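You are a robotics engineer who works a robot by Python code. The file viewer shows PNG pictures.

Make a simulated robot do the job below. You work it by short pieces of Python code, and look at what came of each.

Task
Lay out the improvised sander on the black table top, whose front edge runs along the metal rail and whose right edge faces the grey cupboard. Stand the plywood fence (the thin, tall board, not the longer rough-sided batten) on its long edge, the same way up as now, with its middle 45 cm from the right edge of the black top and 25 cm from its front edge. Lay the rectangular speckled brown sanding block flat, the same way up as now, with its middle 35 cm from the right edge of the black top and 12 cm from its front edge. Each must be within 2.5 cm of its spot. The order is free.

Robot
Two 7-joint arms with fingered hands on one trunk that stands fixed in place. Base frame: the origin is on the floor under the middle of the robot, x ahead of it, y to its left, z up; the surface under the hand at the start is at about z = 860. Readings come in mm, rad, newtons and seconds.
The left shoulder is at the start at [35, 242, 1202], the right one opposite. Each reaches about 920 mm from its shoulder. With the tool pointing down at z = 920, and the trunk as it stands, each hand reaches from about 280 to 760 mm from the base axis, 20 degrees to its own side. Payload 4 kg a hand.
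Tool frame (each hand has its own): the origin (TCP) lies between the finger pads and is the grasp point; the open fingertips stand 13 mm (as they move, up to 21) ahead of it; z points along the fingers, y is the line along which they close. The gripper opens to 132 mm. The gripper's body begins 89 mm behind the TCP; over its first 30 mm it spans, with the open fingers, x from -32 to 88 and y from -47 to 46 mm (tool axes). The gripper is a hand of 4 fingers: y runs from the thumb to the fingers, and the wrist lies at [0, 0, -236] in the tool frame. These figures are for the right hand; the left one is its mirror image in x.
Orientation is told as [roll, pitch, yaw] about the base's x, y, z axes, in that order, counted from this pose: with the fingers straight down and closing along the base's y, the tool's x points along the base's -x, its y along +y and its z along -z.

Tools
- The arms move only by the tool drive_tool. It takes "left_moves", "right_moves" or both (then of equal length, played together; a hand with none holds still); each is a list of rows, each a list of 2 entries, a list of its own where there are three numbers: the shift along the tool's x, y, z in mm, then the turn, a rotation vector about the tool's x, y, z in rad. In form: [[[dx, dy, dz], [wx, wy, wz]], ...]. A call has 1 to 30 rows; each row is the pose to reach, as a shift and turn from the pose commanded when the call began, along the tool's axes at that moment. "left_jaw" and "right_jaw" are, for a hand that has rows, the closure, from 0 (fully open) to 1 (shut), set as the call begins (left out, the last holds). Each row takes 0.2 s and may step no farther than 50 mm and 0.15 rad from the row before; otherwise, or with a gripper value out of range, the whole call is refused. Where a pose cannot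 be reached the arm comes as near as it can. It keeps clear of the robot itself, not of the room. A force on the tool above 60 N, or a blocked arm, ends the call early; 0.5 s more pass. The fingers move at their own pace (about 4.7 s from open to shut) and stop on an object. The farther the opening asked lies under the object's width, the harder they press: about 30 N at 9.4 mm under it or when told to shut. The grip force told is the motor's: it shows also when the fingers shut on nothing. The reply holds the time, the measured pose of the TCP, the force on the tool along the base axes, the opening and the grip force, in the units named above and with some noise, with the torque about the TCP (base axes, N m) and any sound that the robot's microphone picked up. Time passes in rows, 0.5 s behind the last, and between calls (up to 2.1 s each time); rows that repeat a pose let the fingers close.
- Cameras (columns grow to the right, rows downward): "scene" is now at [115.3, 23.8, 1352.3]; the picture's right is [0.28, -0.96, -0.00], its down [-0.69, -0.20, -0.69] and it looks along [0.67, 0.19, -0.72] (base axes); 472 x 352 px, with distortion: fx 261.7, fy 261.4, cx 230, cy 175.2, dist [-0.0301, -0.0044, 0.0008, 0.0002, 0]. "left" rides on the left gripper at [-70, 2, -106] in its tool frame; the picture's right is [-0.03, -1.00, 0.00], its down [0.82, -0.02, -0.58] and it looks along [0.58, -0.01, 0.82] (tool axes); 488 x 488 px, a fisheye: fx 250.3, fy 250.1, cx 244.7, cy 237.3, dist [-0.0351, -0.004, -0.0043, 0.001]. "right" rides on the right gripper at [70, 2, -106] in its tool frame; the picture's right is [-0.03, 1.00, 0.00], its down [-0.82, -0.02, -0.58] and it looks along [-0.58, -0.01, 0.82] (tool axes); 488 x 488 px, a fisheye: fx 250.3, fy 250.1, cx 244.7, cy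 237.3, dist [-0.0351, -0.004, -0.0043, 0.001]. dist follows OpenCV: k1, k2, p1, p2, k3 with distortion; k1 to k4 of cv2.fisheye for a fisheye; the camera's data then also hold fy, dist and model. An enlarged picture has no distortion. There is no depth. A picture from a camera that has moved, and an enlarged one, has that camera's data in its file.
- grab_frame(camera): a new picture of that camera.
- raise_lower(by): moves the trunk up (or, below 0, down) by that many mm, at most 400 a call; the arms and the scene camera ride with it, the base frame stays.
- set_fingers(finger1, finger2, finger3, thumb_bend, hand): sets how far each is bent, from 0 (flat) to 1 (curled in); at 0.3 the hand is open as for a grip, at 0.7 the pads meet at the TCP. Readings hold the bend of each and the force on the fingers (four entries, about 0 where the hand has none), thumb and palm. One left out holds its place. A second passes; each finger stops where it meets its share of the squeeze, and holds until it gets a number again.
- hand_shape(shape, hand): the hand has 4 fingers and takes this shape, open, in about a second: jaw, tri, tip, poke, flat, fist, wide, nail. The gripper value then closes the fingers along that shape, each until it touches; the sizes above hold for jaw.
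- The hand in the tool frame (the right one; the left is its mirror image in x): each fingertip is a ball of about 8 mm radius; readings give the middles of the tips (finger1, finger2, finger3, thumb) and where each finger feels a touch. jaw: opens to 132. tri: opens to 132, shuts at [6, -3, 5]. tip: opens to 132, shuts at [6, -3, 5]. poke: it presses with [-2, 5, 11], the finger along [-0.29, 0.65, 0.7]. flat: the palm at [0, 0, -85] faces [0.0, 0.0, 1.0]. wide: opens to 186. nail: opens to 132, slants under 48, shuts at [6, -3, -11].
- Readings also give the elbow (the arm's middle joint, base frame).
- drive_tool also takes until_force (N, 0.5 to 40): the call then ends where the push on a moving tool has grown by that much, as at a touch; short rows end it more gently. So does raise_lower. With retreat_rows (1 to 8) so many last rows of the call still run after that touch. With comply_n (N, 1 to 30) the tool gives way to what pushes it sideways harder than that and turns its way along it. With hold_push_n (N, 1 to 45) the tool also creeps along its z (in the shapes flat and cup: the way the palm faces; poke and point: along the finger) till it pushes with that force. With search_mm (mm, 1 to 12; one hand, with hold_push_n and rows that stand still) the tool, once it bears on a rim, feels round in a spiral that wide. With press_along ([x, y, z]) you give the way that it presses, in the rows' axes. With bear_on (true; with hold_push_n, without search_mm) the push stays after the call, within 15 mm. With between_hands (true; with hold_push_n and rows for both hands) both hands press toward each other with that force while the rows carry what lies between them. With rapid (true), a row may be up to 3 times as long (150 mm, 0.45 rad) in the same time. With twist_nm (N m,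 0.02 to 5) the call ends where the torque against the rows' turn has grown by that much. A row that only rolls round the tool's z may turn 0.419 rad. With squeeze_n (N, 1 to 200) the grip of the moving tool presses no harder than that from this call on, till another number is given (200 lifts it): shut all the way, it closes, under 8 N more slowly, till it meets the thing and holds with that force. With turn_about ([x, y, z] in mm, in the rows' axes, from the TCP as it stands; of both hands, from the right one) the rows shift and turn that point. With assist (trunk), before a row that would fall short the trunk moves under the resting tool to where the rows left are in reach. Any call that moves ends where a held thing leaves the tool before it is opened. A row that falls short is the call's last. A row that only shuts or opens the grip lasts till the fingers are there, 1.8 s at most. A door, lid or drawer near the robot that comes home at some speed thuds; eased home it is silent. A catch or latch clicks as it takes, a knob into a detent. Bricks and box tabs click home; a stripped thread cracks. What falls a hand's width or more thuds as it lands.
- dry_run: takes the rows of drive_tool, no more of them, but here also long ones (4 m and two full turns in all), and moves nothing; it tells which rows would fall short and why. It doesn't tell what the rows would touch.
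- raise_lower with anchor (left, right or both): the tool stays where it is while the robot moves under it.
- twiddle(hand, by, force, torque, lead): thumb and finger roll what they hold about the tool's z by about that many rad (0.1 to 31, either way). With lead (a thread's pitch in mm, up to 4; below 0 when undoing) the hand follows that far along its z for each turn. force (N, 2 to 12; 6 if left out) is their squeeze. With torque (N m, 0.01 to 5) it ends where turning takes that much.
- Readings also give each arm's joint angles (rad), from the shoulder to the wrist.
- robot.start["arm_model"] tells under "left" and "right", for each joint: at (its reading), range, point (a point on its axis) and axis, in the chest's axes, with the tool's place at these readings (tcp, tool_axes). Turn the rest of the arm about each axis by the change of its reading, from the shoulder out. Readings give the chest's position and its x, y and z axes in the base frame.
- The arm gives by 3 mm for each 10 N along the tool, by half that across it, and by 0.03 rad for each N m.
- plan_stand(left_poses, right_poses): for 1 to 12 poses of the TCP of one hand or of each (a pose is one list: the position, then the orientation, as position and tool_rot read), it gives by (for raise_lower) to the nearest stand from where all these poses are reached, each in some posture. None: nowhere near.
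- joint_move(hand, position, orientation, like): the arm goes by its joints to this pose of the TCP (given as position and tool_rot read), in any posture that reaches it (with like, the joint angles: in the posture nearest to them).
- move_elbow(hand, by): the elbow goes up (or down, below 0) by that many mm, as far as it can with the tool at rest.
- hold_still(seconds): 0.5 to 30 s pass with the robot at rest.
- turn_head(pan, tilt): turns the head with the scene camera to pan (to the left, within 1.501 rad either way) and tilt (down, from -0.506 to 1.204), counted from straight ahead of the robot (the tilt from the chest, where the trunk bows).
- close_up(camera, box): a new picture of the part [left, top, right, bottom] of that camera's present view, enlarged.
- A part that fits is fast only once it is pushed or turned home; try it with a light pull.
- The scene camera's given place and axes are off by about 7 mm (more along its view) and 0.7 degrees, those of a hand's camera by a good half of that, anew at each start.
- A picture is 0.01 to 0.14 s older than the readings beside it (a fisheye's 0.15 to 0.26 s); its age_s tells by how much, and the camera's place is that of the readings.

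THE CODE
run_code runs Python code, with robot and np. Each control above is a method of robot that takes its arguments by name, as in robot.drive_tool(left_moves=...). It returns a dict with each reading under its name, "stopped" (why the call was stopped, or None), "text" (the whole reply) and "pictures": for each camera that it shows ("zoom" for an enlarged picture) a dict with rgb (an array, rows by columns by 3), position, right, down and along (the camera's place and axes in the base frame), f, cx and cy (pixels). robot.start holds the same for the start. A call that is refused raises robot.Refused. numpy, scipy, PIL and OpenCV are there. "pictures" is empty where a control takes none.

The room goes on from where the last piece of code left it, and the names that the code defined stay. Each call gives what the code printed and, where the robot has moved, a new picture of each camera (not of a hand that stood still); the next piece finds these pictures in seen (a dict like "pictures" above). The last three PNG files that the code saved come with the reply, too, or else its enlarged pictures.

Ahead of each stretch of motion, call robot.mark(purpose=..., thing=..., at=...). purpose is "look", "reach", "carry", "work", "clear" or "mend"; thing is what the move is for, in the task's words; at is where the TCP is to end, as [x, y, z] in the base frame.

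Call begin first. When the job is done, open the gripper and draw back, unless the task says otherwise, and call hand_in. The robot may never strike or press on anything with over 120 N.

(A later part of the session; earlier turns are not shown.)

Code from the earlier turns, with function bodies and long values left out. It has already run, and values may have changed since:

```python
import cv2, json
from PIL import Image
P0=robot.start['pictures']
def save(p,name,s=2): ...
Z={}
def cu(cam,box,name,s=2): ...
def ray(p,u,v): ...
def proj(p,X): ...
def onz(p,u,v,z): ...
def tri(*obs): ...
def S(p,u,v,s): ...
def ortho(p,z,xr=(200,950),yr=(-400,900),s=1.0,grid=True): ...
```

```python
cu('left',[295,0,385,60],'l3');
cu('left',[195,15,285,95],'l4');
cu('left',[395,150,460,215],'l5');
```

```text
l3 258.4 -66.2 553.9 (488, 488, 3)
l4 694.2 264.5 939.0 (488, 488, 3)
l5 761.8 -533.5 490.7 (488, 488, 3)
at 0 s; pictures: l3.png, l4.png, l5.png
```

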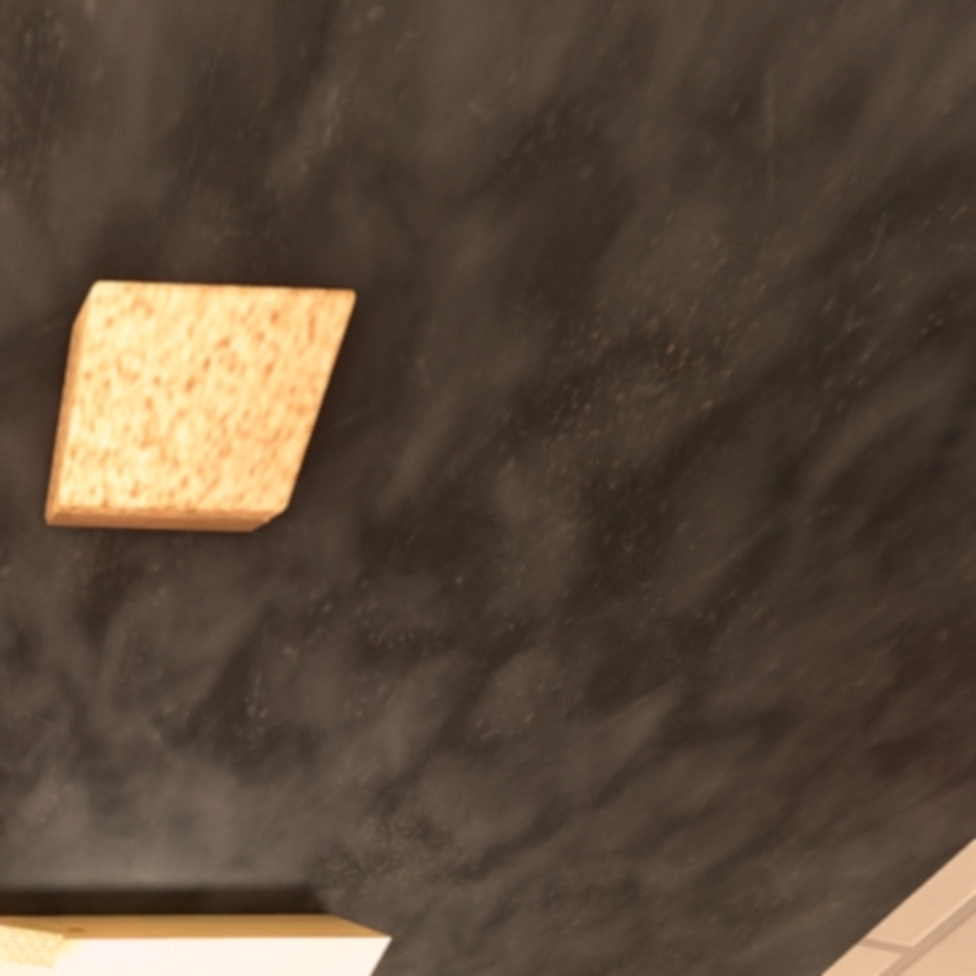

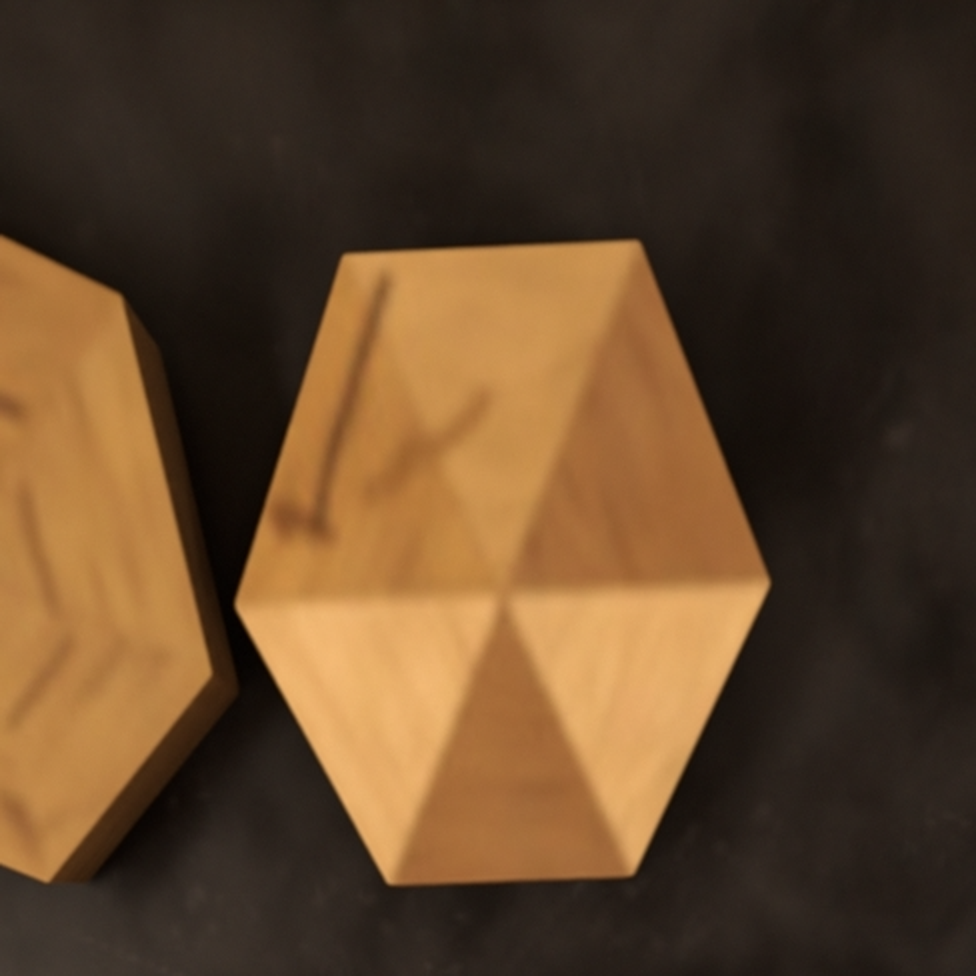

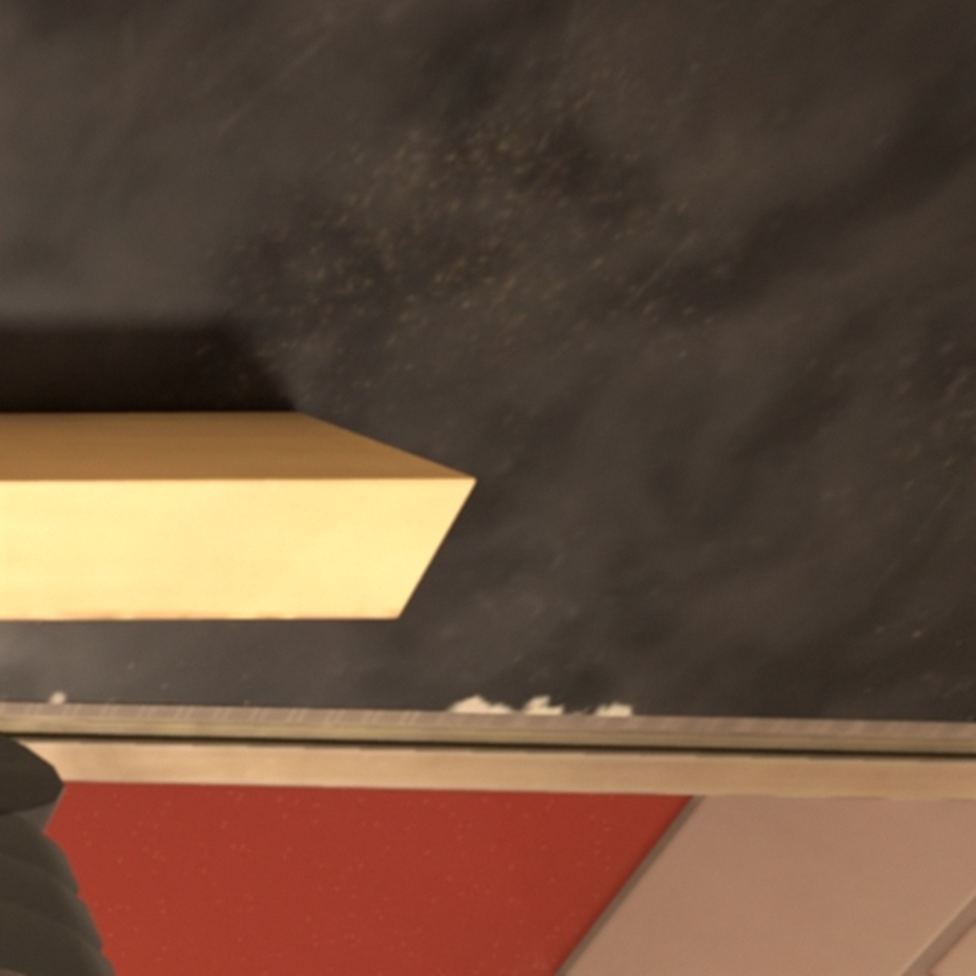

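```python
from scipy.optimize import least_squares
from scipy.spatial.transform import Rotation as Rot
# observations: name -> list (zoom name,u,v,scale)
OBS={
'FR':[('s4',690,397,2),('r2',381,535,2)],
'FL':[('s1',120,265,1),('r1',826,645,2),('l1',405,351,1)],
'chip':[('s5',356,677,2),('r3',461,282,2),('l5',58,697,2)],
'chip2':[('s4',178,265,2),('r2',727,525,2)],
'bat_tn':[('s5',570,333,2),('r3',334,628,2),('l5',399,618,2)],
'bat_tf':[('s5',610,196,2),('r3',322,850,2),('l5',476,479,2)],
'bat_bn':[('s5',565,500,2),('r3',281,606,2)],
'bat_bf':[('r3',271,802,2),('l5',300,412,2)],
'hexc':[('s6',209,319,2),('r4',682,436,2),('l4',504,594,2)],
'hex_nr':[('s6',218,417,2),('r4',670,326,2),('l4',635,876,2)],
'hex_nl':[('s6',68,393,2),('r4',826,314,2),('l4',390,885,2)],
'hex_l':[('s6',66,297,2),('r4',827,427,2),('l4',235,606,2)],
'hex_fl':[('s6',200,229,2),('r4',692,536,2),('l4',343,254,2)],
'hex_r':[('s6',353,340,2),('r4',537,446,2),('l4',771,581,2)],
'hex_bnr':[('s6',241,485,2),('r4',609,297,2)],
'blk_bnr':[('s6',835,405,2),('r4',76,517,2),('l3',252,531,2)],
'blk_bnl':[('s6',546,349,2),('l3',46,524,2)],
'blk_tfr':[('s6',890,238,2),('r4',63,669,2),('l3',355,291,2)],
'blk_tfl':[('s6',606,188,2),('l3',96,281,2)],
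'f_tn':[('s3',768,436,2),('l2',319,303,1),('r1',417,798,2)],
'f_tf':[('s3',833,364,2),('l2',328,272,1),('r1',393,841,2),('r4',661,57,2)],
'f_bf':[('s3',853,428,2),('r4',611,45,2)],
'f_ln':[('s2',33,188,2),('l1',166,266,1)],
'f_lf':[('s2',113,142,2),('l1',157,242,1)],
}
ONT=['FR','FL','chip','chip2','bat_bn','bat_bf','hex_bnr','blk_bnr','blk_bnl']
CAM={'s':0,'l':1,'r':2}
def corr(p,c):
    q=dict(p); B=np.stack([p['right'],p['down'],p['along']],1)
    U,_,Vt=np.linalg.svd(B);B=U@Vt
    q['position']=np.array(p['position'])+B@c[:3]
    B2=B@Rot.from_rotvec(c[3:]).as_matrix()
    q['right'],q['down'],q['along']=B2.T
    return q
names=list(OBS)
X0=np.array([tri(*[S(Z[n],u,v,s) for n,u,v,s in OBS[k]])[0] for k in names])
sig=np.array([[4,4,7,.007,.007,.007],[2.3,2.3,3.5,.004,.004,.004],[2.3,2.3,3.5,.004,.004,.004]])
def res(x,det=False):
    C=x[:18].reshape(3,6);zt=x[18];X=x[19:].reshape(-1,3);r=list((C/sig).ravel())+[(zt-860)/5]
    for k,Xk in zip(names,X):
        rr=[]
        for n,u,v,s in OBS[k]:
            o,d=ray(*S(corr(Z[n],C[CAM[n[0]]]),u,v,s))
            e=np.cross(Xk-o,d); r+=list(e/0.5); rr.append(round(float(np.linalg.norm(e)),1))
        if k in ONT: r.append((Xk[2]-zt)/0.5)
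        if det: print(k,Xk.round(1),rr)
    return np.array(r)
sol=least_squares(res,np.r_[np.zeros(18),860,X0.ravel()],loss='soft_l1',f_scale=2,x_scale='jac')
res(sol.x,True);CC=sol.x[:18].reshape(3,6);print(CC.round(4),sol.x[18])
PT=dict(zip(names,sol.x[19:].reshape(-1,3)))
```

```text
FR [ 376.5 -316.   860. ] [0.1, 0.1]
FL [374.7 596.1 859.8] [1.2, 1.7, 0.9]
chip [377.9 121.2 859.6] [0.3, 0.0, 0.3]
chip2 [ 376.5 -236.8  859.9] [0.2, 0.2]
bat_tn [424.2  94.4 913.9] [0.2, 0.2, 0.1]
bat_tf [456.5  95.6 913.4] [0.3, 0.4, 0.1]
bat_bn [424.   94.3 860. ] [0.2, 0.2]
bat_bf [456.3  95.5 859.7] [0.2, 0.2]
hexc [600.6 447.4 888.2] [0.0, 0.1, 0.1]
hex_nr [556.7 418.6 888.7] [0.0, 0.3, 0.3]
hex_nl [553.9 471.2 888.5] [0.1, 0.2, 0.3]
hex_l [598.1 500.2 887.8] [0.1, 0.4, 0.5]
hex_fl [645.  476.6 887.8] [0.2, 0.5, 0.4]
hex_r [603.7 395.4 888.2] [0.3, 0.3, 0.1]
hex_bnr [556.6 418.9 859.8] [0.5, 0.5]
blk_bnr [647.2 243.8 860.3] [0.4, 0.2, 0.7]
blk_bnl [647.5 351.1 860. ] [0.1, 0.1]
blk_tfr [709.4 243.9 885.4] [0.1, 0.2, 0.1]
blk_tfl [709.4 351.4 885.4] [0.0, 0.0]
f_tn [439.7 322.6 940.8] [0.5, 0.7, 0.5]
f_tf [460.8 321.1 940.5] [0.2, 0.1, 0.2, 0.1]
f_bf [460.5 321.  923.1] [0.2, 0.2]
f_ln [493.6 778.8 940.5] [0.1, 0.1]
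f_lf [513.6 774.6 940.7] [0.6, 0.6]
[[-1.2737e+00 -2.8820e-01 -3.7208e+00 -1.6000e-02  2.5000e-03  4.0000e-04]
 [ 9.0520e-01  6.4390e-01 -4.0865e+00 -7.0000e-04 -3.7000e-03 -1.1000e-03]
 [ 5.3090e-01 -1.2365e+00  4.1016e+00  3.2000e-03  1.5000e-03 -2.7000e-03]] 859.8980744760075
at 0 s; pictures: none, as the robot has not moved
```

```python
def C(p,cam): return corr(p,CC[CAM[cam[0]]])
sc=C(P0['scene'],'s')
print('rear right corner',onz(*S(sc,1192,352,3),860).round(1),'rear left',onz(*S(sc,455,242,3),860).round(1))
print('right edge',onz(*S(C(Z['s4'],'s'),579,0,2),860).round(1),onz(*S(C(Z['r2'],'r'),605,975,2),860).round(1))
print('fence left bot near',onz(*S(C(Z['s2'],'s'),235,447,2),860).round(1))
print('notch bot far',onz(*S(C(Z['l2'],'l'),59,205,1),860).round(1))
print('box far left',tri(S(C(Z['s2'],'s'),657,260,2),S(C(Z['l1'],'l'),271,189,1)))
print('box far right',tri(S(C(Z['s2'],'s'),926,344,2),S(C(Z['l1'],'l'),366,203,1)))
print('box near',onz(*S(C(Z['l1'],'l'),286,246,1),890).round(1),onz(*S(C(Z['l1'],'l'),374,258,1),890).round(1))
print('batten far top',onz(*S(C(Z['l1'],'l'),212,317,1),913.6).round(1),onz(*S(C(Z['l1'],'l'),400,317,1),913.6).round(1))
R0=np.diag([-1.,1,-1])
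def RM(rpy): return Rot.from_euler('xyz',rpy).as_matrix()@R0
cmd={h:(np.array(robot.start[h+'_position'],float),RM(robot.start[h+'_tool_rot'])) for h in('left','right')}
def rows(h,poses):
    p0,Rc=cmd[h]
    return [[(Rc.T@(np.array(p)-p0)).round(2).tolist(),Rot.from_matrix(Rc.T@R).as_rotvec().round(4).tolist()] for p,R in poses]
Y=np.pi/2
key=[[678,297.5,960,0,0,Y],[678,297.5,882,0,0,Y],[678,297.5,960,0,0,Y],[496.5,34,960,0,0,Y],[496.5,34,882,0,0,Y],[496.5,34,1000,0,0,Y],[484,610,1020,0,0,Y-.117],[484,610,928,0,0,Y-.117],[484,610,1040,0,0,Y-.117],[626.5,196,1040,0,0,Y],[626.5,196,928,0,0,Y]]
print(robot.plan_stand(left_poses=key)['text'])
print(robot.dry_run(left_moves=rows('left',[(k[:3],RM(k[3:])) for k in key]),right_moves=rows('right',[([440,-240,1160],RM([0,0,0]))]*len(key)))['text'])
print(robot.dry_run(left_moves=rows('left',[(k[:3],RM(k[3:])) for k in key]))['text'])
```

```text
rear right corner [ 968.8 -312.6  860. ] rear left [968.5 592.1 860. ]
right edge [ 449.2 -316.   860. ] [ 468.6 -316.4  860. ]
fence left bot near [492.1 776.9 860. ]
notch bot far [481.6 504.6 860. ]
box far left (array([556.7, 681.5, 893.2]), [0.3, 0.3])
box far right (array([547.6, 592.4, 892.2]), [0.1, 0.1])
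box near [507.2 690.2 890. ] [497.8 597.9 890. ]
batten far top [435.4 790.  913.6] [440.9 573.3 913.6]
by: None
every row is in reach
left fingertips at the last pose, as now bent (base frame): [[552.0, 213.0, 924.0], [552.0, 177.0, 924.0], [700.0, 177.0, 925.0], [700.0, 213.0, 925.0]]
right fingertips at the last pose, as now bent (base frame): [[421.0, -165.0, 1156.0], [457.0, -165.0, 1156.0], [457.0, -313.0, 1156.0], [421.0, -313.0, 1156.0]]
left hand would fall short: row 4, 5, 6, 7 (row 4: the arm would meet the other arm; short by 80.0 mm and 0.0 rad; another posture of the arm reaches the last pose; with assist the robot looks for a place from which the rows are in reach)
left fingertips at the last pose, as now bent (base frame): [[552.0, 213.0, 924.0], [552.0, 177.0, 924.0], [700.0, 177.0, 925.0], [700.0, 213.0, 925.0]]
at 0 s; pictures: scene
```

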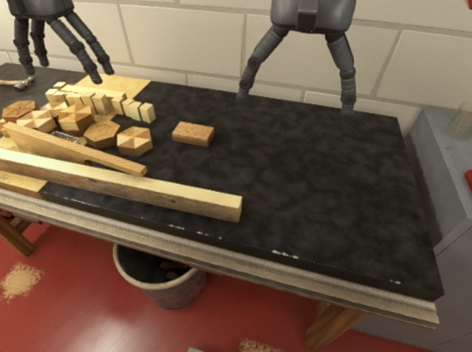

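```python
from scipy.spatial.transform import Slerp
def ease(n,a=0.3):
    t=(np.arange(n*50)+.5)/(n*50); v=np.minimum(1,np.minimum(t,1-t)/a); v=0.5-0.5*np.cos(np.pi*v)+0.08
    s=np.cumsum(v); return (s/s[-1])[49::50]
def path(h,pts,R1=None,n=12,rot=(0,1),blend=60):
    p0,Rc=cmd[h]; R1=Rc if R1 is None else R1
    W=[p0]+[np.array(p,float) for p in pts]; D=[W[0]]
    for i in range(1,len(W)-1):
        a,b,c=W[i-1],W[i],W[i+1]; la,lc=np.linalg.norm(a-b),np.linalg.norm(c-b)
        A=b+(a-b)/la*min(blend,la*.5);B=b+(c-b)/lc*min(blend,lc*.5)
        D+=[(1-t)**2*A+2*t*(1-t)*b+t*t*B for t in np.linspace(0,1,20)]
    D=np.array(D+[W[-1]]); L=np.r_[0,np.cumsum(np.linalg.norm(np.diff(D,axis=0),axis=1))]
    sl=Slerp([0,1],Rot.from_matrix([Rc,R1])); out=[]
    for s in ease(n):
        p=np.array([np.interp(s*L[-1],L,D[:,j]) for j in range(3)])
        out.append((p,sl(np.clip((s-rot[0])/(rot[1]-rot[0]),0,1)).as_matrix()))
    return out
def show(r,h='left'):
    print('t',r.get('clock'),'stopped',r['stopped'])
    for k in ['position','tool_rot','force','moment','grip_width','grip_force','finger forces','fingertips','joint angles','elbow']: print(' ',k,r.get(h+'_'+k))
    for l in r['text'].split('\n'):
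        if 'sound' in l or 'touch' in l: print(l)
def go(left=None,right=None,**kw):
    a={}
    if left is not None:a['left_moves']=rows('left',left)
    if right is not None:a['right_moves']=rows('right',right)
    r=robot.drive_tool(**a,**kw)
    for h,pp in(('left',left),('right',right)):
        if pp is not None:
            cmd[h]=(np.array(pp[-1][0]),pp[-1][1]) if not r['stopped'] else (np.array(r[h+'_position'],float),RM(r[h+'_tool_rot']))
    return r
pl=path('left',[[678.3,297.5,1010],[678.3,297.5,940]],RM([0,0,Y]),n=18,rot=(0,.88))
pr=path('right',[[445,-225,1161.6]],n=18)
d=robot.dry_run(left_moves=rows('left',pl),right_moves=rows('right',pr));print(d['text'])
print(max(Rot.from_matrix(a[1].T@b[1]).magnitude() for a,b in zip(pl,pl[1:])))
if 'every row is in reach' in d['text']:
    robot.mark(purpose='reach',thing='sanding block',at=[678.3,297.5,883])
    r=go(pl,pr,left_jaw=0.32);show(r)
```

```text
every row is in reach
left fingertips at the last pose, as now bent (base frame): [[604.0, 315.0, 937.0], [604.0, 279.0, 936.0], [752.0, 279.0, 937.0], [752.0, 315.0, 937.0]]
right fingertips at the last pose, as now bent (base frame): [[426.0, -150.0, 1158.0], [462.0, -150.0, 1158.0], [462.0, -298.0, 1158.0], [426.0, -298.0, 1158.0]]
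0.13730739307647696
t 4.9 stopped None
  position [677.2, 297.4, 941.1]
  tool_rot [0.0, -0.002, 1.568]
  force [0.3, -0.2, -0.2]
  moment [-0.03, 0.02, 0.01]
  grip_width 90.4
  grip_force 0.0
  finger forces [0.0, 0.0, 0.0, 0.0, 0.1, 0.0]
  fingertips [[-18.8, 53.5, 5.9], [17.2, 52.5, 5.8], [18.5, -52.9, 5.2], [-18.4, -53.2, 4.3]]
  joint angles [1.593, 0.501, -1.571, 0.866, -1.588, 1.538, 0.361]
  elbow [357.9, 383.0, 1195.0]
at 5 s; pictures: scene, right, left
```

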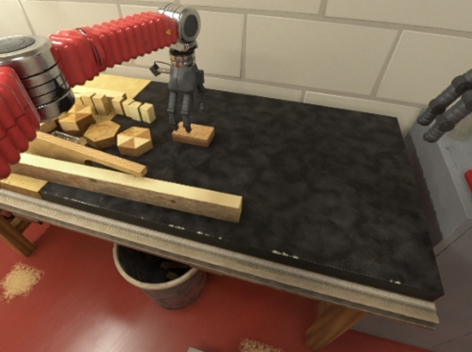

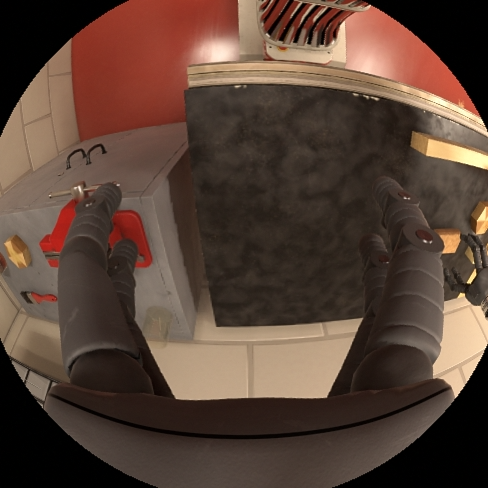

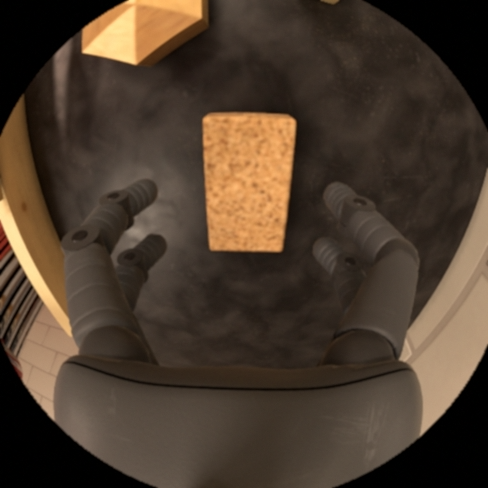

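```python
lc=C(seen['left'],'l')
for uv in [(203,117),(296,118),(283,251),(209,250)]: print(onz(lc,*uv,884).round(1))
print('hex r',onz(lc,136,64,888.2).round(1),PT['hex_r'].round(1))
rc=C(seen['right'],'r')
print('FR',onz(rc,184,89,860).round(1),'RR',onz(rc,216,326,860).round(1))
Image.fromarray(ortho(lc,885,(560,800),(180,420),3)).save('o.png')
```

```text
[648. 348. 884.]
[709.5 349.  884. ]
[710.6 237.9 884. ]
[647.2 237.7 884. ]
hex r [603.5 391.7 888.2] [603.7 395.4 888.2]
FR [ 372.1 -316.3  860. ] RR [ 961.2 -315.6  860. ]
at 5 s; pictures: o.png
```

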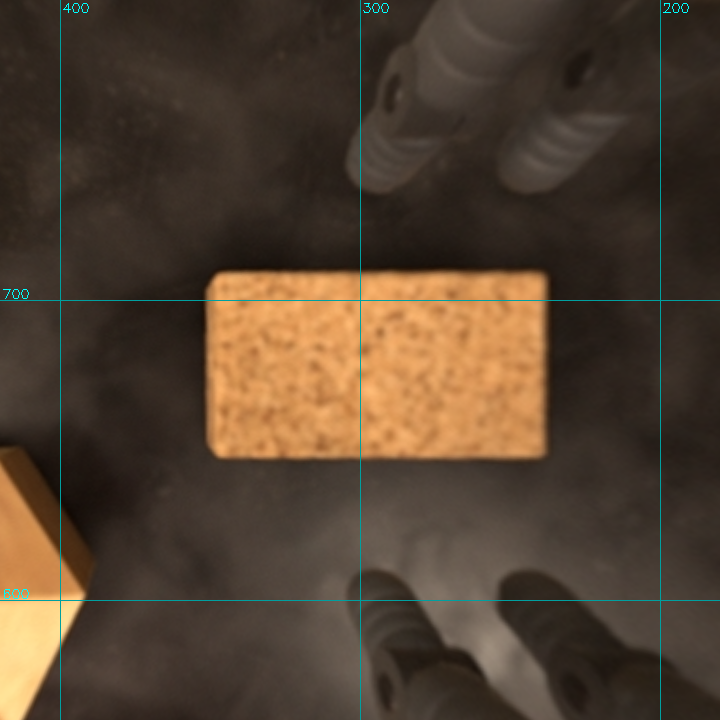

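```python
robot.mark(purpose='reach',thing='sanding block',at=[678.8,296,877])
r=go(path('left',[[678.8,296,877]],n=6));show(r)
if not r['stopped'] and abs(r['left_force'][2])<4:
    r=go([cmd['left']],left_jaw=1.0,squeeze_n=15);show(r)
```

```text
t 6.5 stopped None
  position [676.8, 296.3, 878.1]
  tool_rot [0.002, -0.002, 1.566]
  force [0.7, -0.2, -0.2]
  moment [-0.01, -0.02, -0.01]
  grip_width 90.4
  grip_force 0.0
  finger forces [0.1, 0.0, 0.0, 0.1, 0.1, 0.1]
  fingertips [[-18.8, 53.5, 5.9], [17.2, 52.5, 5.8], [18.5, -52.9, 5.2], [-18.4, -53.2, 4.3]]
  joint angles [1.503, 0.471, -1.583, 0.813, -1.609, 1.442, 0.34]
  elbow [360.7, 376.7, 1159.4]
t 8.7 stopped None
  position [676.8, 296.5, 878.5]
  tool_rot [0.0, -0.004, 1.566]
  force [0.4, 0.2, 0.0]
  moment [0.01, -0.01, 0.03]
  grip_width 56.3
  grip_force 15.0
  finger forces [13.2, 13.0, 13.4, 0.0, 12.9, 0.0]
  fingertips [[-18.3, 35.4, 5.6], [18.0, 35.3, 4.8], [18.1, -36.7, 4.9], [-18.1, -37.0, 5.1]]
  joint angles [1.503, 0.473, -1.583, 0.813, -1.611, 1.442, 0.34]
  elbow [360.7, 376.7, 1159.4]
left_touch: [[-18.0, 29.3, 4.8], [18.6, 30.4, 5.5], [18.3, -30.8, 4.8], [-18.0, -32.6, 5.0]]
at 9 s; pictures: scene, left
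```

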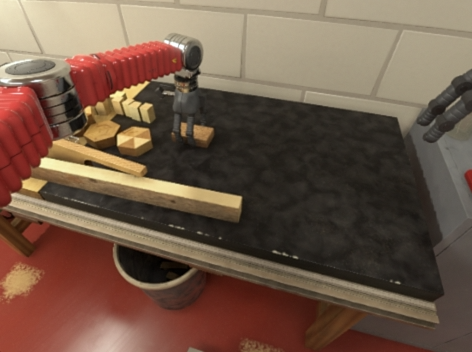

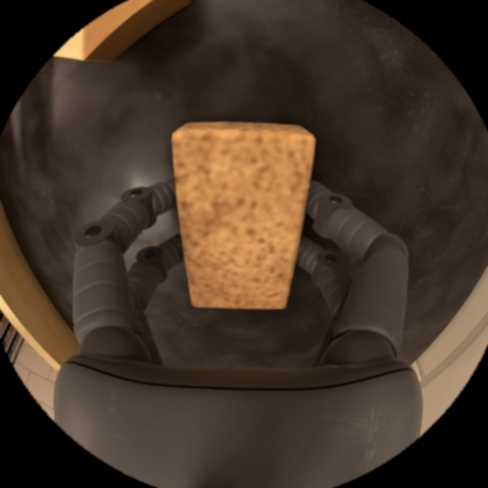

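```python
pl=path('left',[[678.8,296,955],[496,34,955],[496,34,887]],n=17,blend=70)
d=robot.dry_run(left_moves=rows('left',pl));print(d['text'])
if 'every row is in reach' in d['text']:
    robot.mark(purpose='carry',thing='sanding block',at=[496,34,877])
    r=go(pl);show(r)
```

```text
every row is in reach
left fingertips at the last pose, as now bent (base frame): [[459.0, 52.0, 883.0], [459.0, 16.0, 883.0], [531.0, 16.0, 883.0], [532.0, 52.0, 883.0]]
t 12.5 stopped None
  position [495.8, 34.0, 889.5]
  tool_rot [-0.001, 0.0, 1.565]
  force [0.6, 0.2, -1.2]
  moment [0.02, 0.05, -0.03]
  grip_width 56.3
  grip_force 14.9
  finger forces [13.3, 13.3, 13.5, 0.0, 12.9, 0.0]
  fingertips [[-18.3, 35.4, 5.6], [18.0, 35.3, 4.8], [18.1, -36.7, 4.9], [-18.1, -37.0, 5.1]]
  joint angles [1.517, 0.36, -1.632, 1.639, -1.684, 1.475, 1.285]
  elbow [377.2, 335.8, 1160.4]
left_touch: [[-18.5, 31.3, 5.1], [18.5, 30.7, 4.2], [18.6, -31.2, 5.2], [-18.0, -30.9, 4.7]]
at 13 s; pictures: scene, left
```

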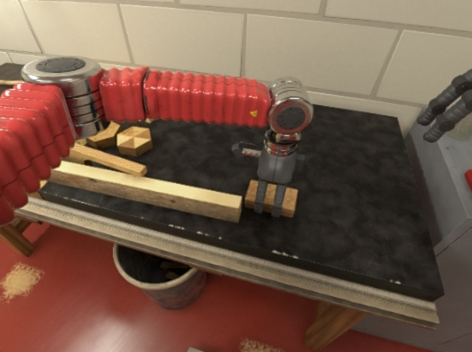

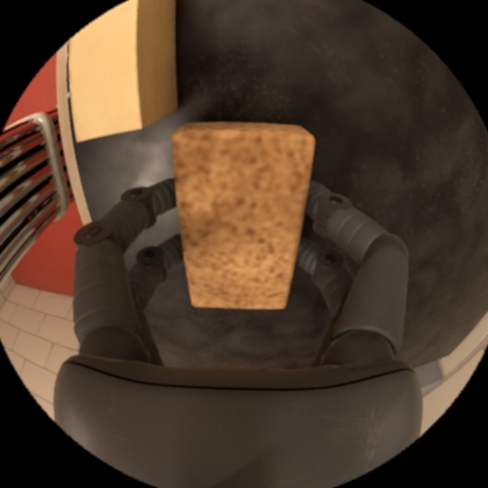

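```python
robot.mark(purpose='carry',thing='sanding block',at=[496,34,877])
Rc=cmd['left'][1]
r=go([(np.array([496,34,z]),Rc) for z in (883,880,877,875,873)],until_force=4);show(r)
```

```text
t 14.2 stopped stopped in row 5 (left hand): the force on the tool changed by as much as was asked; the commanded pose now lies on the row's line, as far along as the tool got
  position [494.3, 33.2, 878.6]
  tool_rot [-0.001, -0.002, 1.567]
  force [0.3, -0.5, 2.5]
  moment [0.05, 0.04, -0.01]
  grip_width 56.1
  grip_force 14.9
  finger forces [13.8, 13.5, 13.8, 0.1, 13.6, 0.1]
  fingertips [[-18.3, 35.4, 5.6], [18.0, 35.3, 4.8], [18.1, -36.7, 4.9], [-17.7, -36.4, 4.9]]
  joint angles [1.501, 0.353, -1.642, 1.632, -1.7, 1.463, 1.285]
  elbow [372.2, 335.6, 1157.9]
left_touch: [[-18.9, 31.0, 4.6], [18.0, 31.5, 4.7], [18.6, -31.0, 4.6], [-18.0, -30.7, 4.6]]
at 14 s; pictures: scene, left
```

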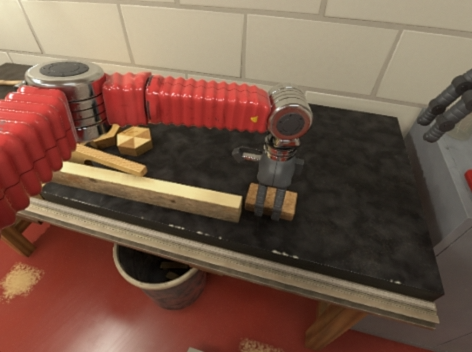

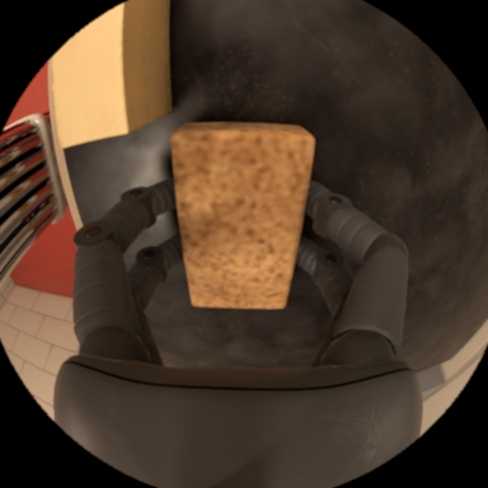

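```python
robot.mark(purpose='clear',thing='sanding block',at=[495,33,950])
r=go([cmd['left']],left_jaw=0.38);print(r['left_grip_width'],r['left_force'],r['stopped'])
assert r['left_grip_width']>74
r=go(path('left',[[495,33,950]],n=4));print(r['left_position'],r['stopped'])
A=(PT['f_tn']+PT['f_tf'])/2;B=np.array([503,776,940.6]);u=(B-A)/np.linalg.norm(B-A);Lf=np.linalg.norm(B-A)
G=A+291*u;yawf=np.arctan2(u[1],u[0]);print(G,Lf,yawf)
pl=path('left',[[495,90,1025],[G[0],G[1]-25,1025],[G[0],G[1],985]],RM([0,0,yawf]),n=19,blend=70)
d=robot.dry_run(left_moves=rows('left',pl));print(d['text'])
if 'every row is in reach' in d['text']:
    robot.mark(purpose='reach',thing='plywood fence',at=[float(G[0]),float(G[1]),925])
    r=go(pl,left_jaw=0.66);show(r)
```

```text
81.2 [-0.5, 0.1, 0.4] None
[495.6, 32.6, 948.8] None
[483.82073728 610.8872946  940.60862333] 457.2228915602172 1.4551559612802243
every row is in reach
left fingertips at the last pose, as now bent (base frame): [[436.0, 635.0, 978.0], [432.0, 599.0, 978.0], [529.0, 588.0, 978.0], [533.0, 624.0, 978.0]]
t 21.6 stopped None
  position [483.2, 610.0, 983.4]
  tool_rot [-0.001, 0.001, 1.461]
  force [-0.3, 0.0, -0.8]
  moment [0.01, -0.01, -0.02]
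  grip_width 44.4
  grip_force 0.1
  finger forces [0.0, 0.1, 0.0, 0.0, 0.1, 0.0]
  fingertips [[-18.2, 30.2, 4.0], [17.9, 29.8, 5.4], [18.3, -29.8, 4.5], [-18.0, -30.0, 5.0]]
  joint angles [1.642, 1.307, -1.525, 1.293, -1.581, 1.627, -0.124]
  elbow [155.9, 577.6, 1202.5]
at 22 s; pictures: scene, left
```

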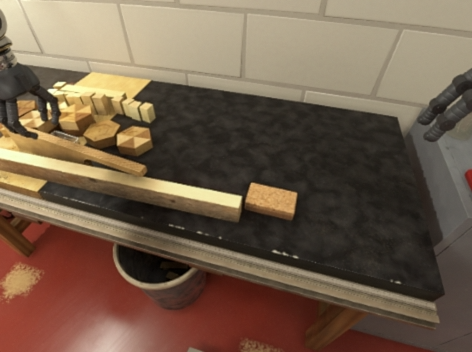

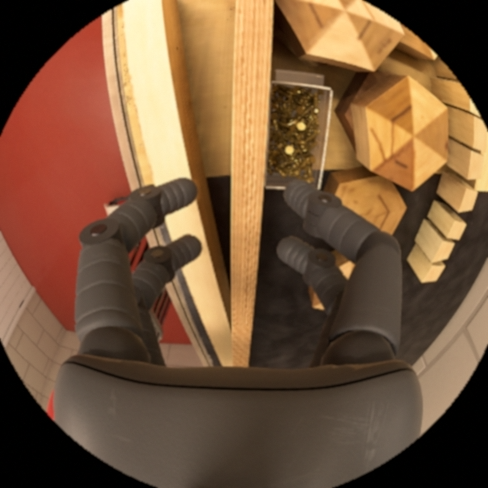

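```python
lc=C(seen['left'],'l');sc=C(seen['scene'],'s')
nrm=np.array([u[1],-u[0],0])
for uv in [(235,40),(272,40),(231,150),(267,150),(230,250),(258,250),(232,340),(251,340)]:
    X=onz(lc,*uv,940.6);print(uv,X.round(1),'along',round((X-A)@u,1),'across',round((X-A)@nrm,1))
for uv in [(171,100),(180,150),(210,280)]:
    X=onz(lc,*uv,913.6);print('batten',X.round(1),round((X-A)@u,1),round((X-A)@nrm,1))
save(seen['left'],'l.png',2)
cu('scene',[232,170,312,230],'s7');cu('scene',[0,50,120,170],'s8');
```

```text
(235, 40) [486.5 712.5 940.6] along 392.2 across -9.1
(272, 40) [507.5 711.1 940.6] along 393.3 across 12.0
(231, 150) [477.3 641.8 940.6] along 321.0 across -10.0
(267, 150) [499.6 640.  940.6] along 321.7 across 12.3
(230, 250) [467.7 563.8 940.6] along 242.3 across -10.6
(258, 250) [489.3 562.  940.6] along 243.0 across 11.1
(232, 340) [452.9 430.8 940.6] along 108.5 across -10.0
(251, 340) [474.8 429.2 940.6] along 109.5 across 12.0
batten [436.6 679.1 913.6] 353.3 -54.8
batten [437.1 639.5 913.6] 314.0 -49.7
batten [438.4 505.5 913.6] 181.1 -32.9
s7 1523.3 -9.4 30.4 (351, 472, 3)
s8 731.9 723.0 365.4 (351, 472, 3)
at 22 s; pictures: l.png, s7.png, s8.png
```

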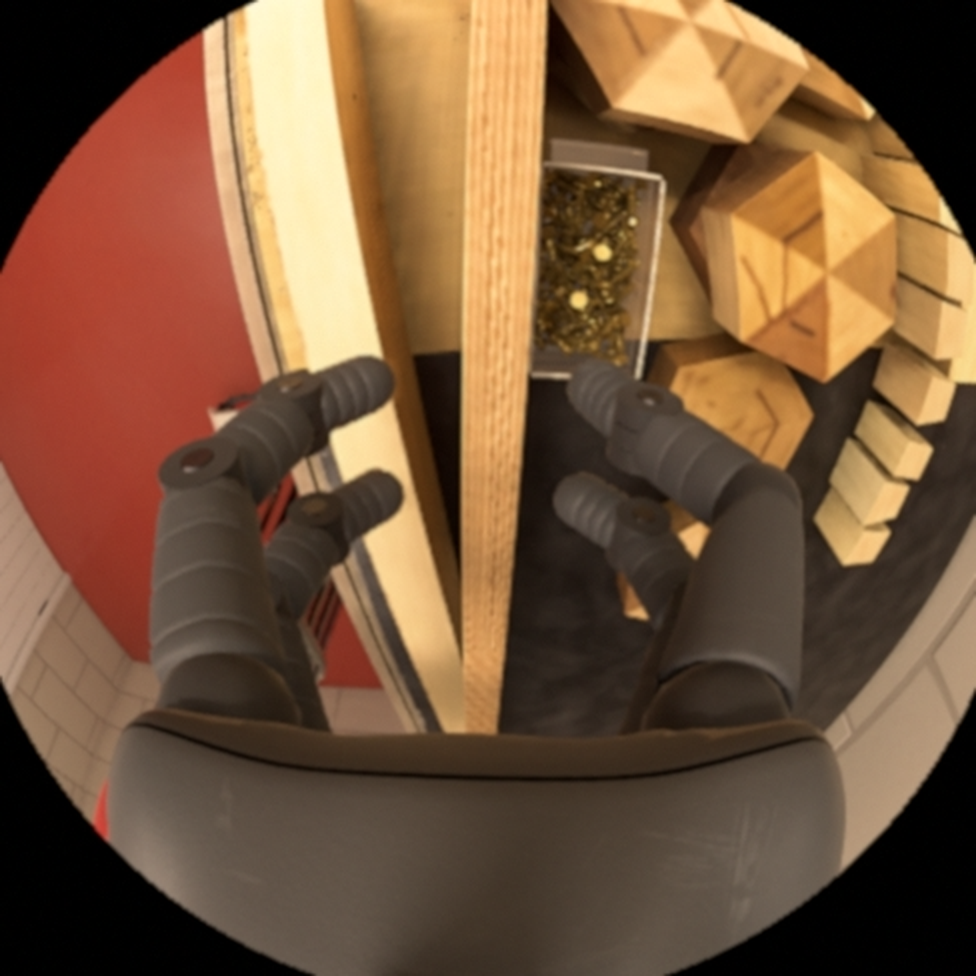

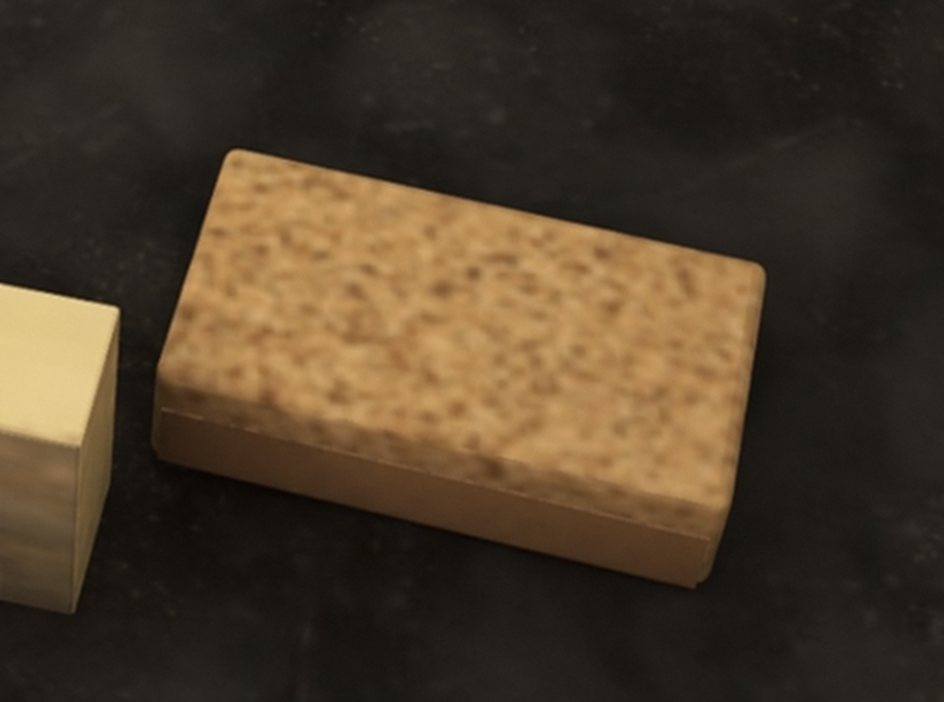

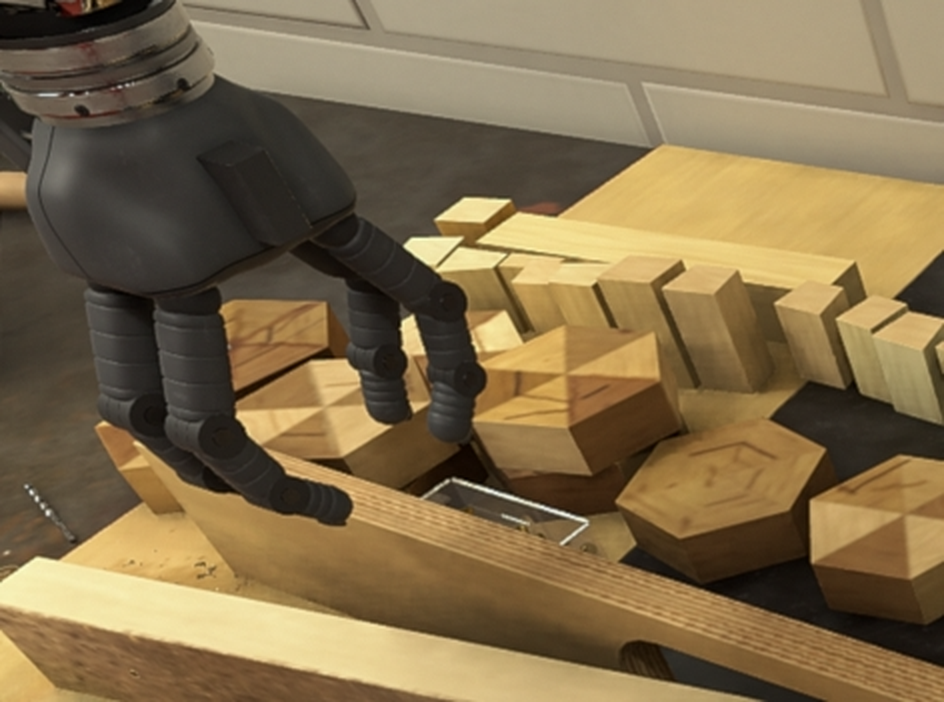

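```python
z7=C(Z['s7'],'s')
c=[onz(*S(z7,228,148,2),885.4),onz(*S(z7,767,264,2),885.4),onz(*S(z7,697,588,2),860),onz(*S(z7,155,459,2),860)]
print(np.round(c,1),np.mean(c,0))
G2=G+0.8*nrm
robot.mark(purpose='reach',thing='plywood fence',at=[float(G2[0]),float(G2[1]),925.5])
r=go(path('left',[[G2[0],G2[1],925.5]],n=6));show(r)
if not r['stopped'] and np.linalg.norm(r['left_force'])<3 and max(r['left_finger forces'])<1:
    r=go([cmd['left']],left_jaw=1.0,squeeze_n=25);show(r)
rg=r
```

```text
[[525.1  88.7 885.4]
 [524.5 -20.9 885.4]
 [462.5 -18.8 860. ]
 [463.2  87.9 860. ]] [493.82820314  34.22817173 872.7       ]
t 23.2 stopped None
  position [481.4, 610.4, 924.5]
  tool_rot [0.001, 0.001, 1.461]
  force [0.1, -0.3, 2.5]
  moment [-0.05, 0.06, 0.01]
  grip_width 44.3
  grip_force 0.0
  finger forces [0.0, 1.5, 0.1, 0.0, 0.0, 0.1]
  fingertips [[-18.2, 30.2, 4.0], [17.9, 29.8, 5.4], [18.3, -29.8, 4.5], [-18.0, -30.0, 5.0]]
  joint angles [1.529, 1.306, -1.55, 1.29, -1.573, 1.491, -0.126]
  elbow [156.1, 575.4, 1188.8]
left_touch: [-, [23.0, 35.0, 9.9], -, -]
at 23 s; pictures: scene, left
```

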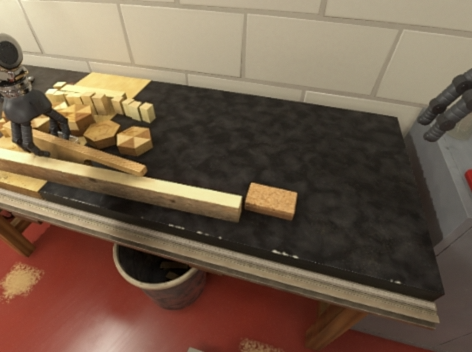

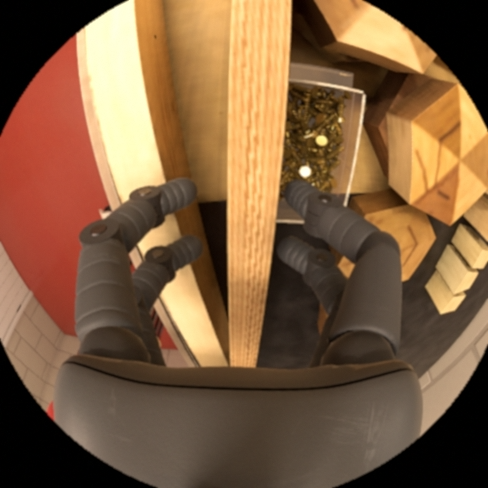

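```python
lc=C(seen['left'],'l')
for uv in [(231,40),(291,40),(227,150),(284,150),(228,250),(274,250),(229,340),(261,340)]:
    X=onz(lc,*uv,940.6);print(uv,'along',round((X-A)@u,1),'across',round((X-A)@nrm,1))
p=cmd['left'][0]+3*nrm+np.array([0,0,2.5])
robot.mark(purpose='reach',thing='plywood fence',at=[float(G2[0]),float(G2[1]),927])
r=go([(p,cmd['left'][1])]*7,left_jaw=1.0,squeeze_n=25);show(r);rg=r
```

```text
(231, 40) along 380.7 across -8.4
(291, 40) along 382.2 across 12.4
(227, 150) along 337.5 across -9.1
(284, 150) along 338.4 across 12.4
(228, 250) along 289.8 across -8.9
(274, 250) along 290.5 across 12.8
(229, 340) along 208.5 across -9.7
(261, 340) along 209.3 across 12.8
t 25.0 stopped None
  position [486.0, 610.3, 925.2]
  tool_rot [-0.001, 0.001, 1.461]
  force [0.3, 0.6, 0.1]
  moment [0.01, 0.01, -0.01]
  grip_width 19.1
  grip_force 24.9
  finger forces [19.4, 18.6, 19.9, 0.0, 18.6, 0.0]
  fingertips [[-17.7, 13.0, 5.0], [17.6, 14.4, 3.6], [18.3, -17.1, 5.0], [-17.9, -17.0, 6.1]]
  joint angles [1.532, 1.297, -1.548, 1.278, -1.574, 1.494, -0.127]
  elbow [158.4, 573.8, 1190.9]
left_touch: [[-19.0, 10.0, 5.3], [17.7, 9.8, 4.0], [18.0, -12.4, 5.4], [-18.1, -11.8, 5.2]]
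at 25 s; pictures: scene, left
```

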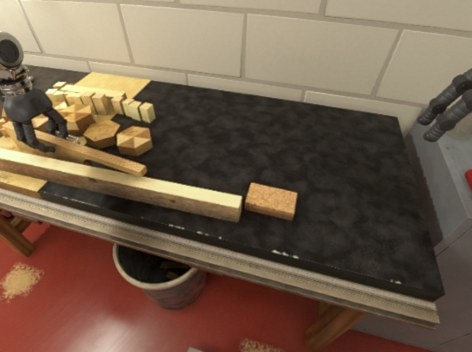

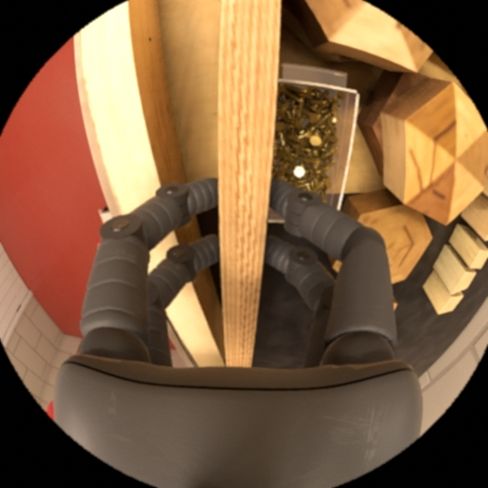

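```python
p0=cmd['left'][0].copy()
gp=np.array(rg['left_position']);off=(gp-A)@u-Lf/2;print('grasp from middle',off)
T=np.array([626.0,134+off,925.2])
robot.mark(purpose='carry',thing='plywood fence',at=T.round(1).tolist())
r=go(path('left',[p0-3*nrm+[0,0,20],p0-4*nrm+[0,0,95]],n=8));show(r)
cu('scene',[0,50,160,180],'s9');
```

```text
grasp from middle 62.05743091196521
t 26.9 stopped None
  position [484.4, 611.3, 1021.0]
  tool_rot [-0.001, 0.001, 1.461]
  force [-0.3, 0.4, -3.8]
  moment [0.0, 0.0, -0.01]
  grip_width 19.3
  grip_force 25.2
  finger forces [22.7, 21.9, 22.3, 0.0, 22.4, 0.0]
  fingertips [[-17.7, 13.0, 5.0], [17.6, 14.4, 3.6], [17.2, -16.3, 5.0], [-17.6, -16.2, 3.4]]
  joint angles [1.676, 1.297, -1.454, 1.279, -1.604, 1.726, -0.129]
  elbow [159.9, 575.8, 1208.5]
left_touch: [[-18.0, 10.0, 5.3], [18.1, 9.7, 4.2], [18.6, -11.3, 3.9], [-17.9, -11.9, 4.6]]
s9 677.7 636.7 338.3 (351, 472, 3)
at 27 s; pictures: scene, left, s9.png
```

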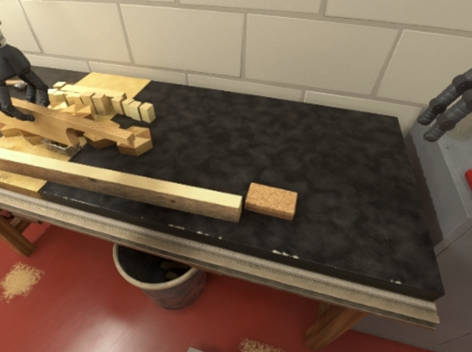

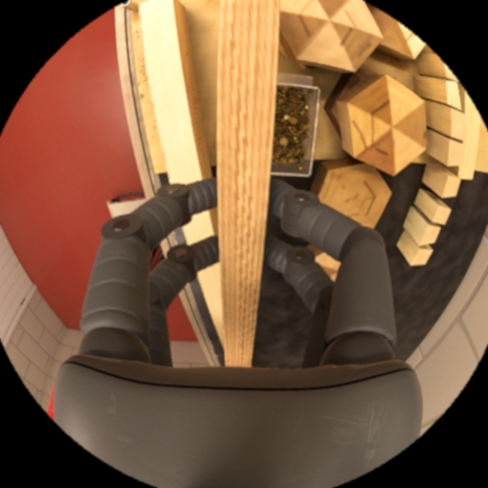

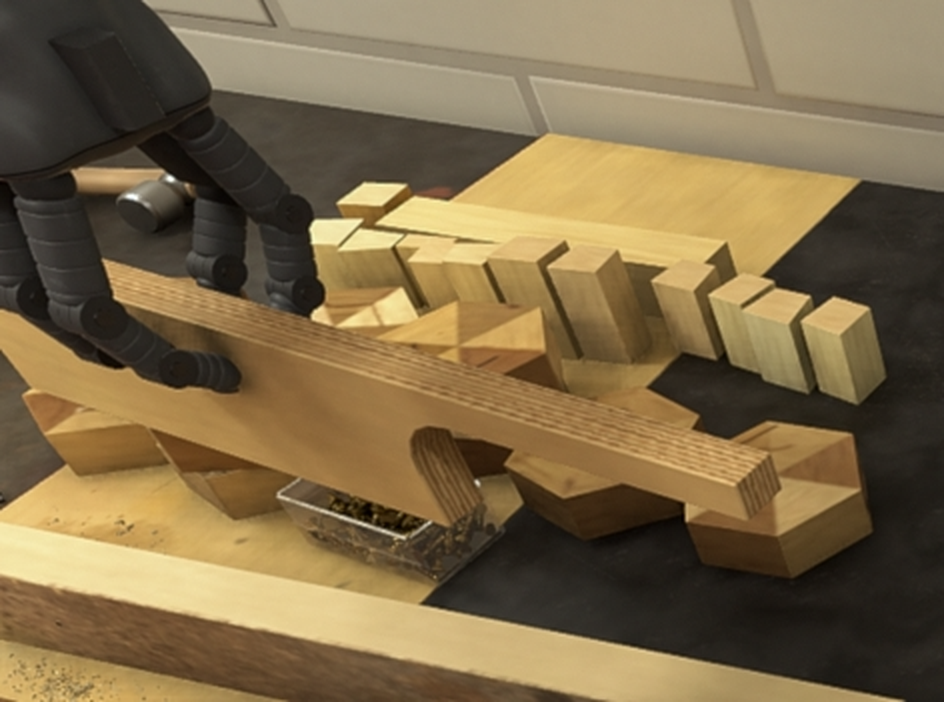

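```python
zc=cmd['left'][0][2]
pl=path('left',[[T[0]+1.5,T[1],zc],[T[0]+1.5,T[1],936]],RM([0,0,Y+0.006]),n=19,rot=(0,.8),blend=55)
d=robot.dry_run(left_moves=rows('left',pl));print(d['text'])
if 'every row is in reach' in d['text']:
    robot.mark(purpose='carry',thing='plywood fence',at=T.round(1).tolist())
    r=go(pl);show(r)
    cu('scene',[140,80,340,200],'s10');
```

```text
every row is in reach
left fingertips at the last pose, as now bent (base frame): [[614.0, 215.0, 930.0], [613.0, 179.0, 931.0], [644.0, 179.0, 930.0], [645.0, 215.0, 931.0]]
t 31.8 stopped None
  position [628.1, 196.6, 936.5]
  tool_rot [0.0, 0.002, 1.581]
  force [-0.1, 0.6, -3.4]
  moment [0.03, -0.01, -0.01]
  grip_width 19.3
  grip_force 25.0
  finger forces [22.9, 21.9, 22.3, 0.1, 22.3, 0.0]
  fingertips [[-17.7, 13.0, 5.0], [17.6, 14.4, 3.6], [17.2, -16.3, 5.0], [-17.6, -16.2, 3.4]]
  joint angles [1.56, 0.504, -1.525, 1.213, -1.63, 1.559, 0.719]
  elbow [359.9, 385.9, 1179.3]
left_touch: [[-18.5, 10.2, 4.7], [18.6, 10.5, 4.1], [17.7, -12.0, 5.4], [-17.2, -11.1, 3.7]]
s10 611.7 212.2 258.8 (351, 472, 3)
at 32 s; pictures: scene, left, s10.png
```

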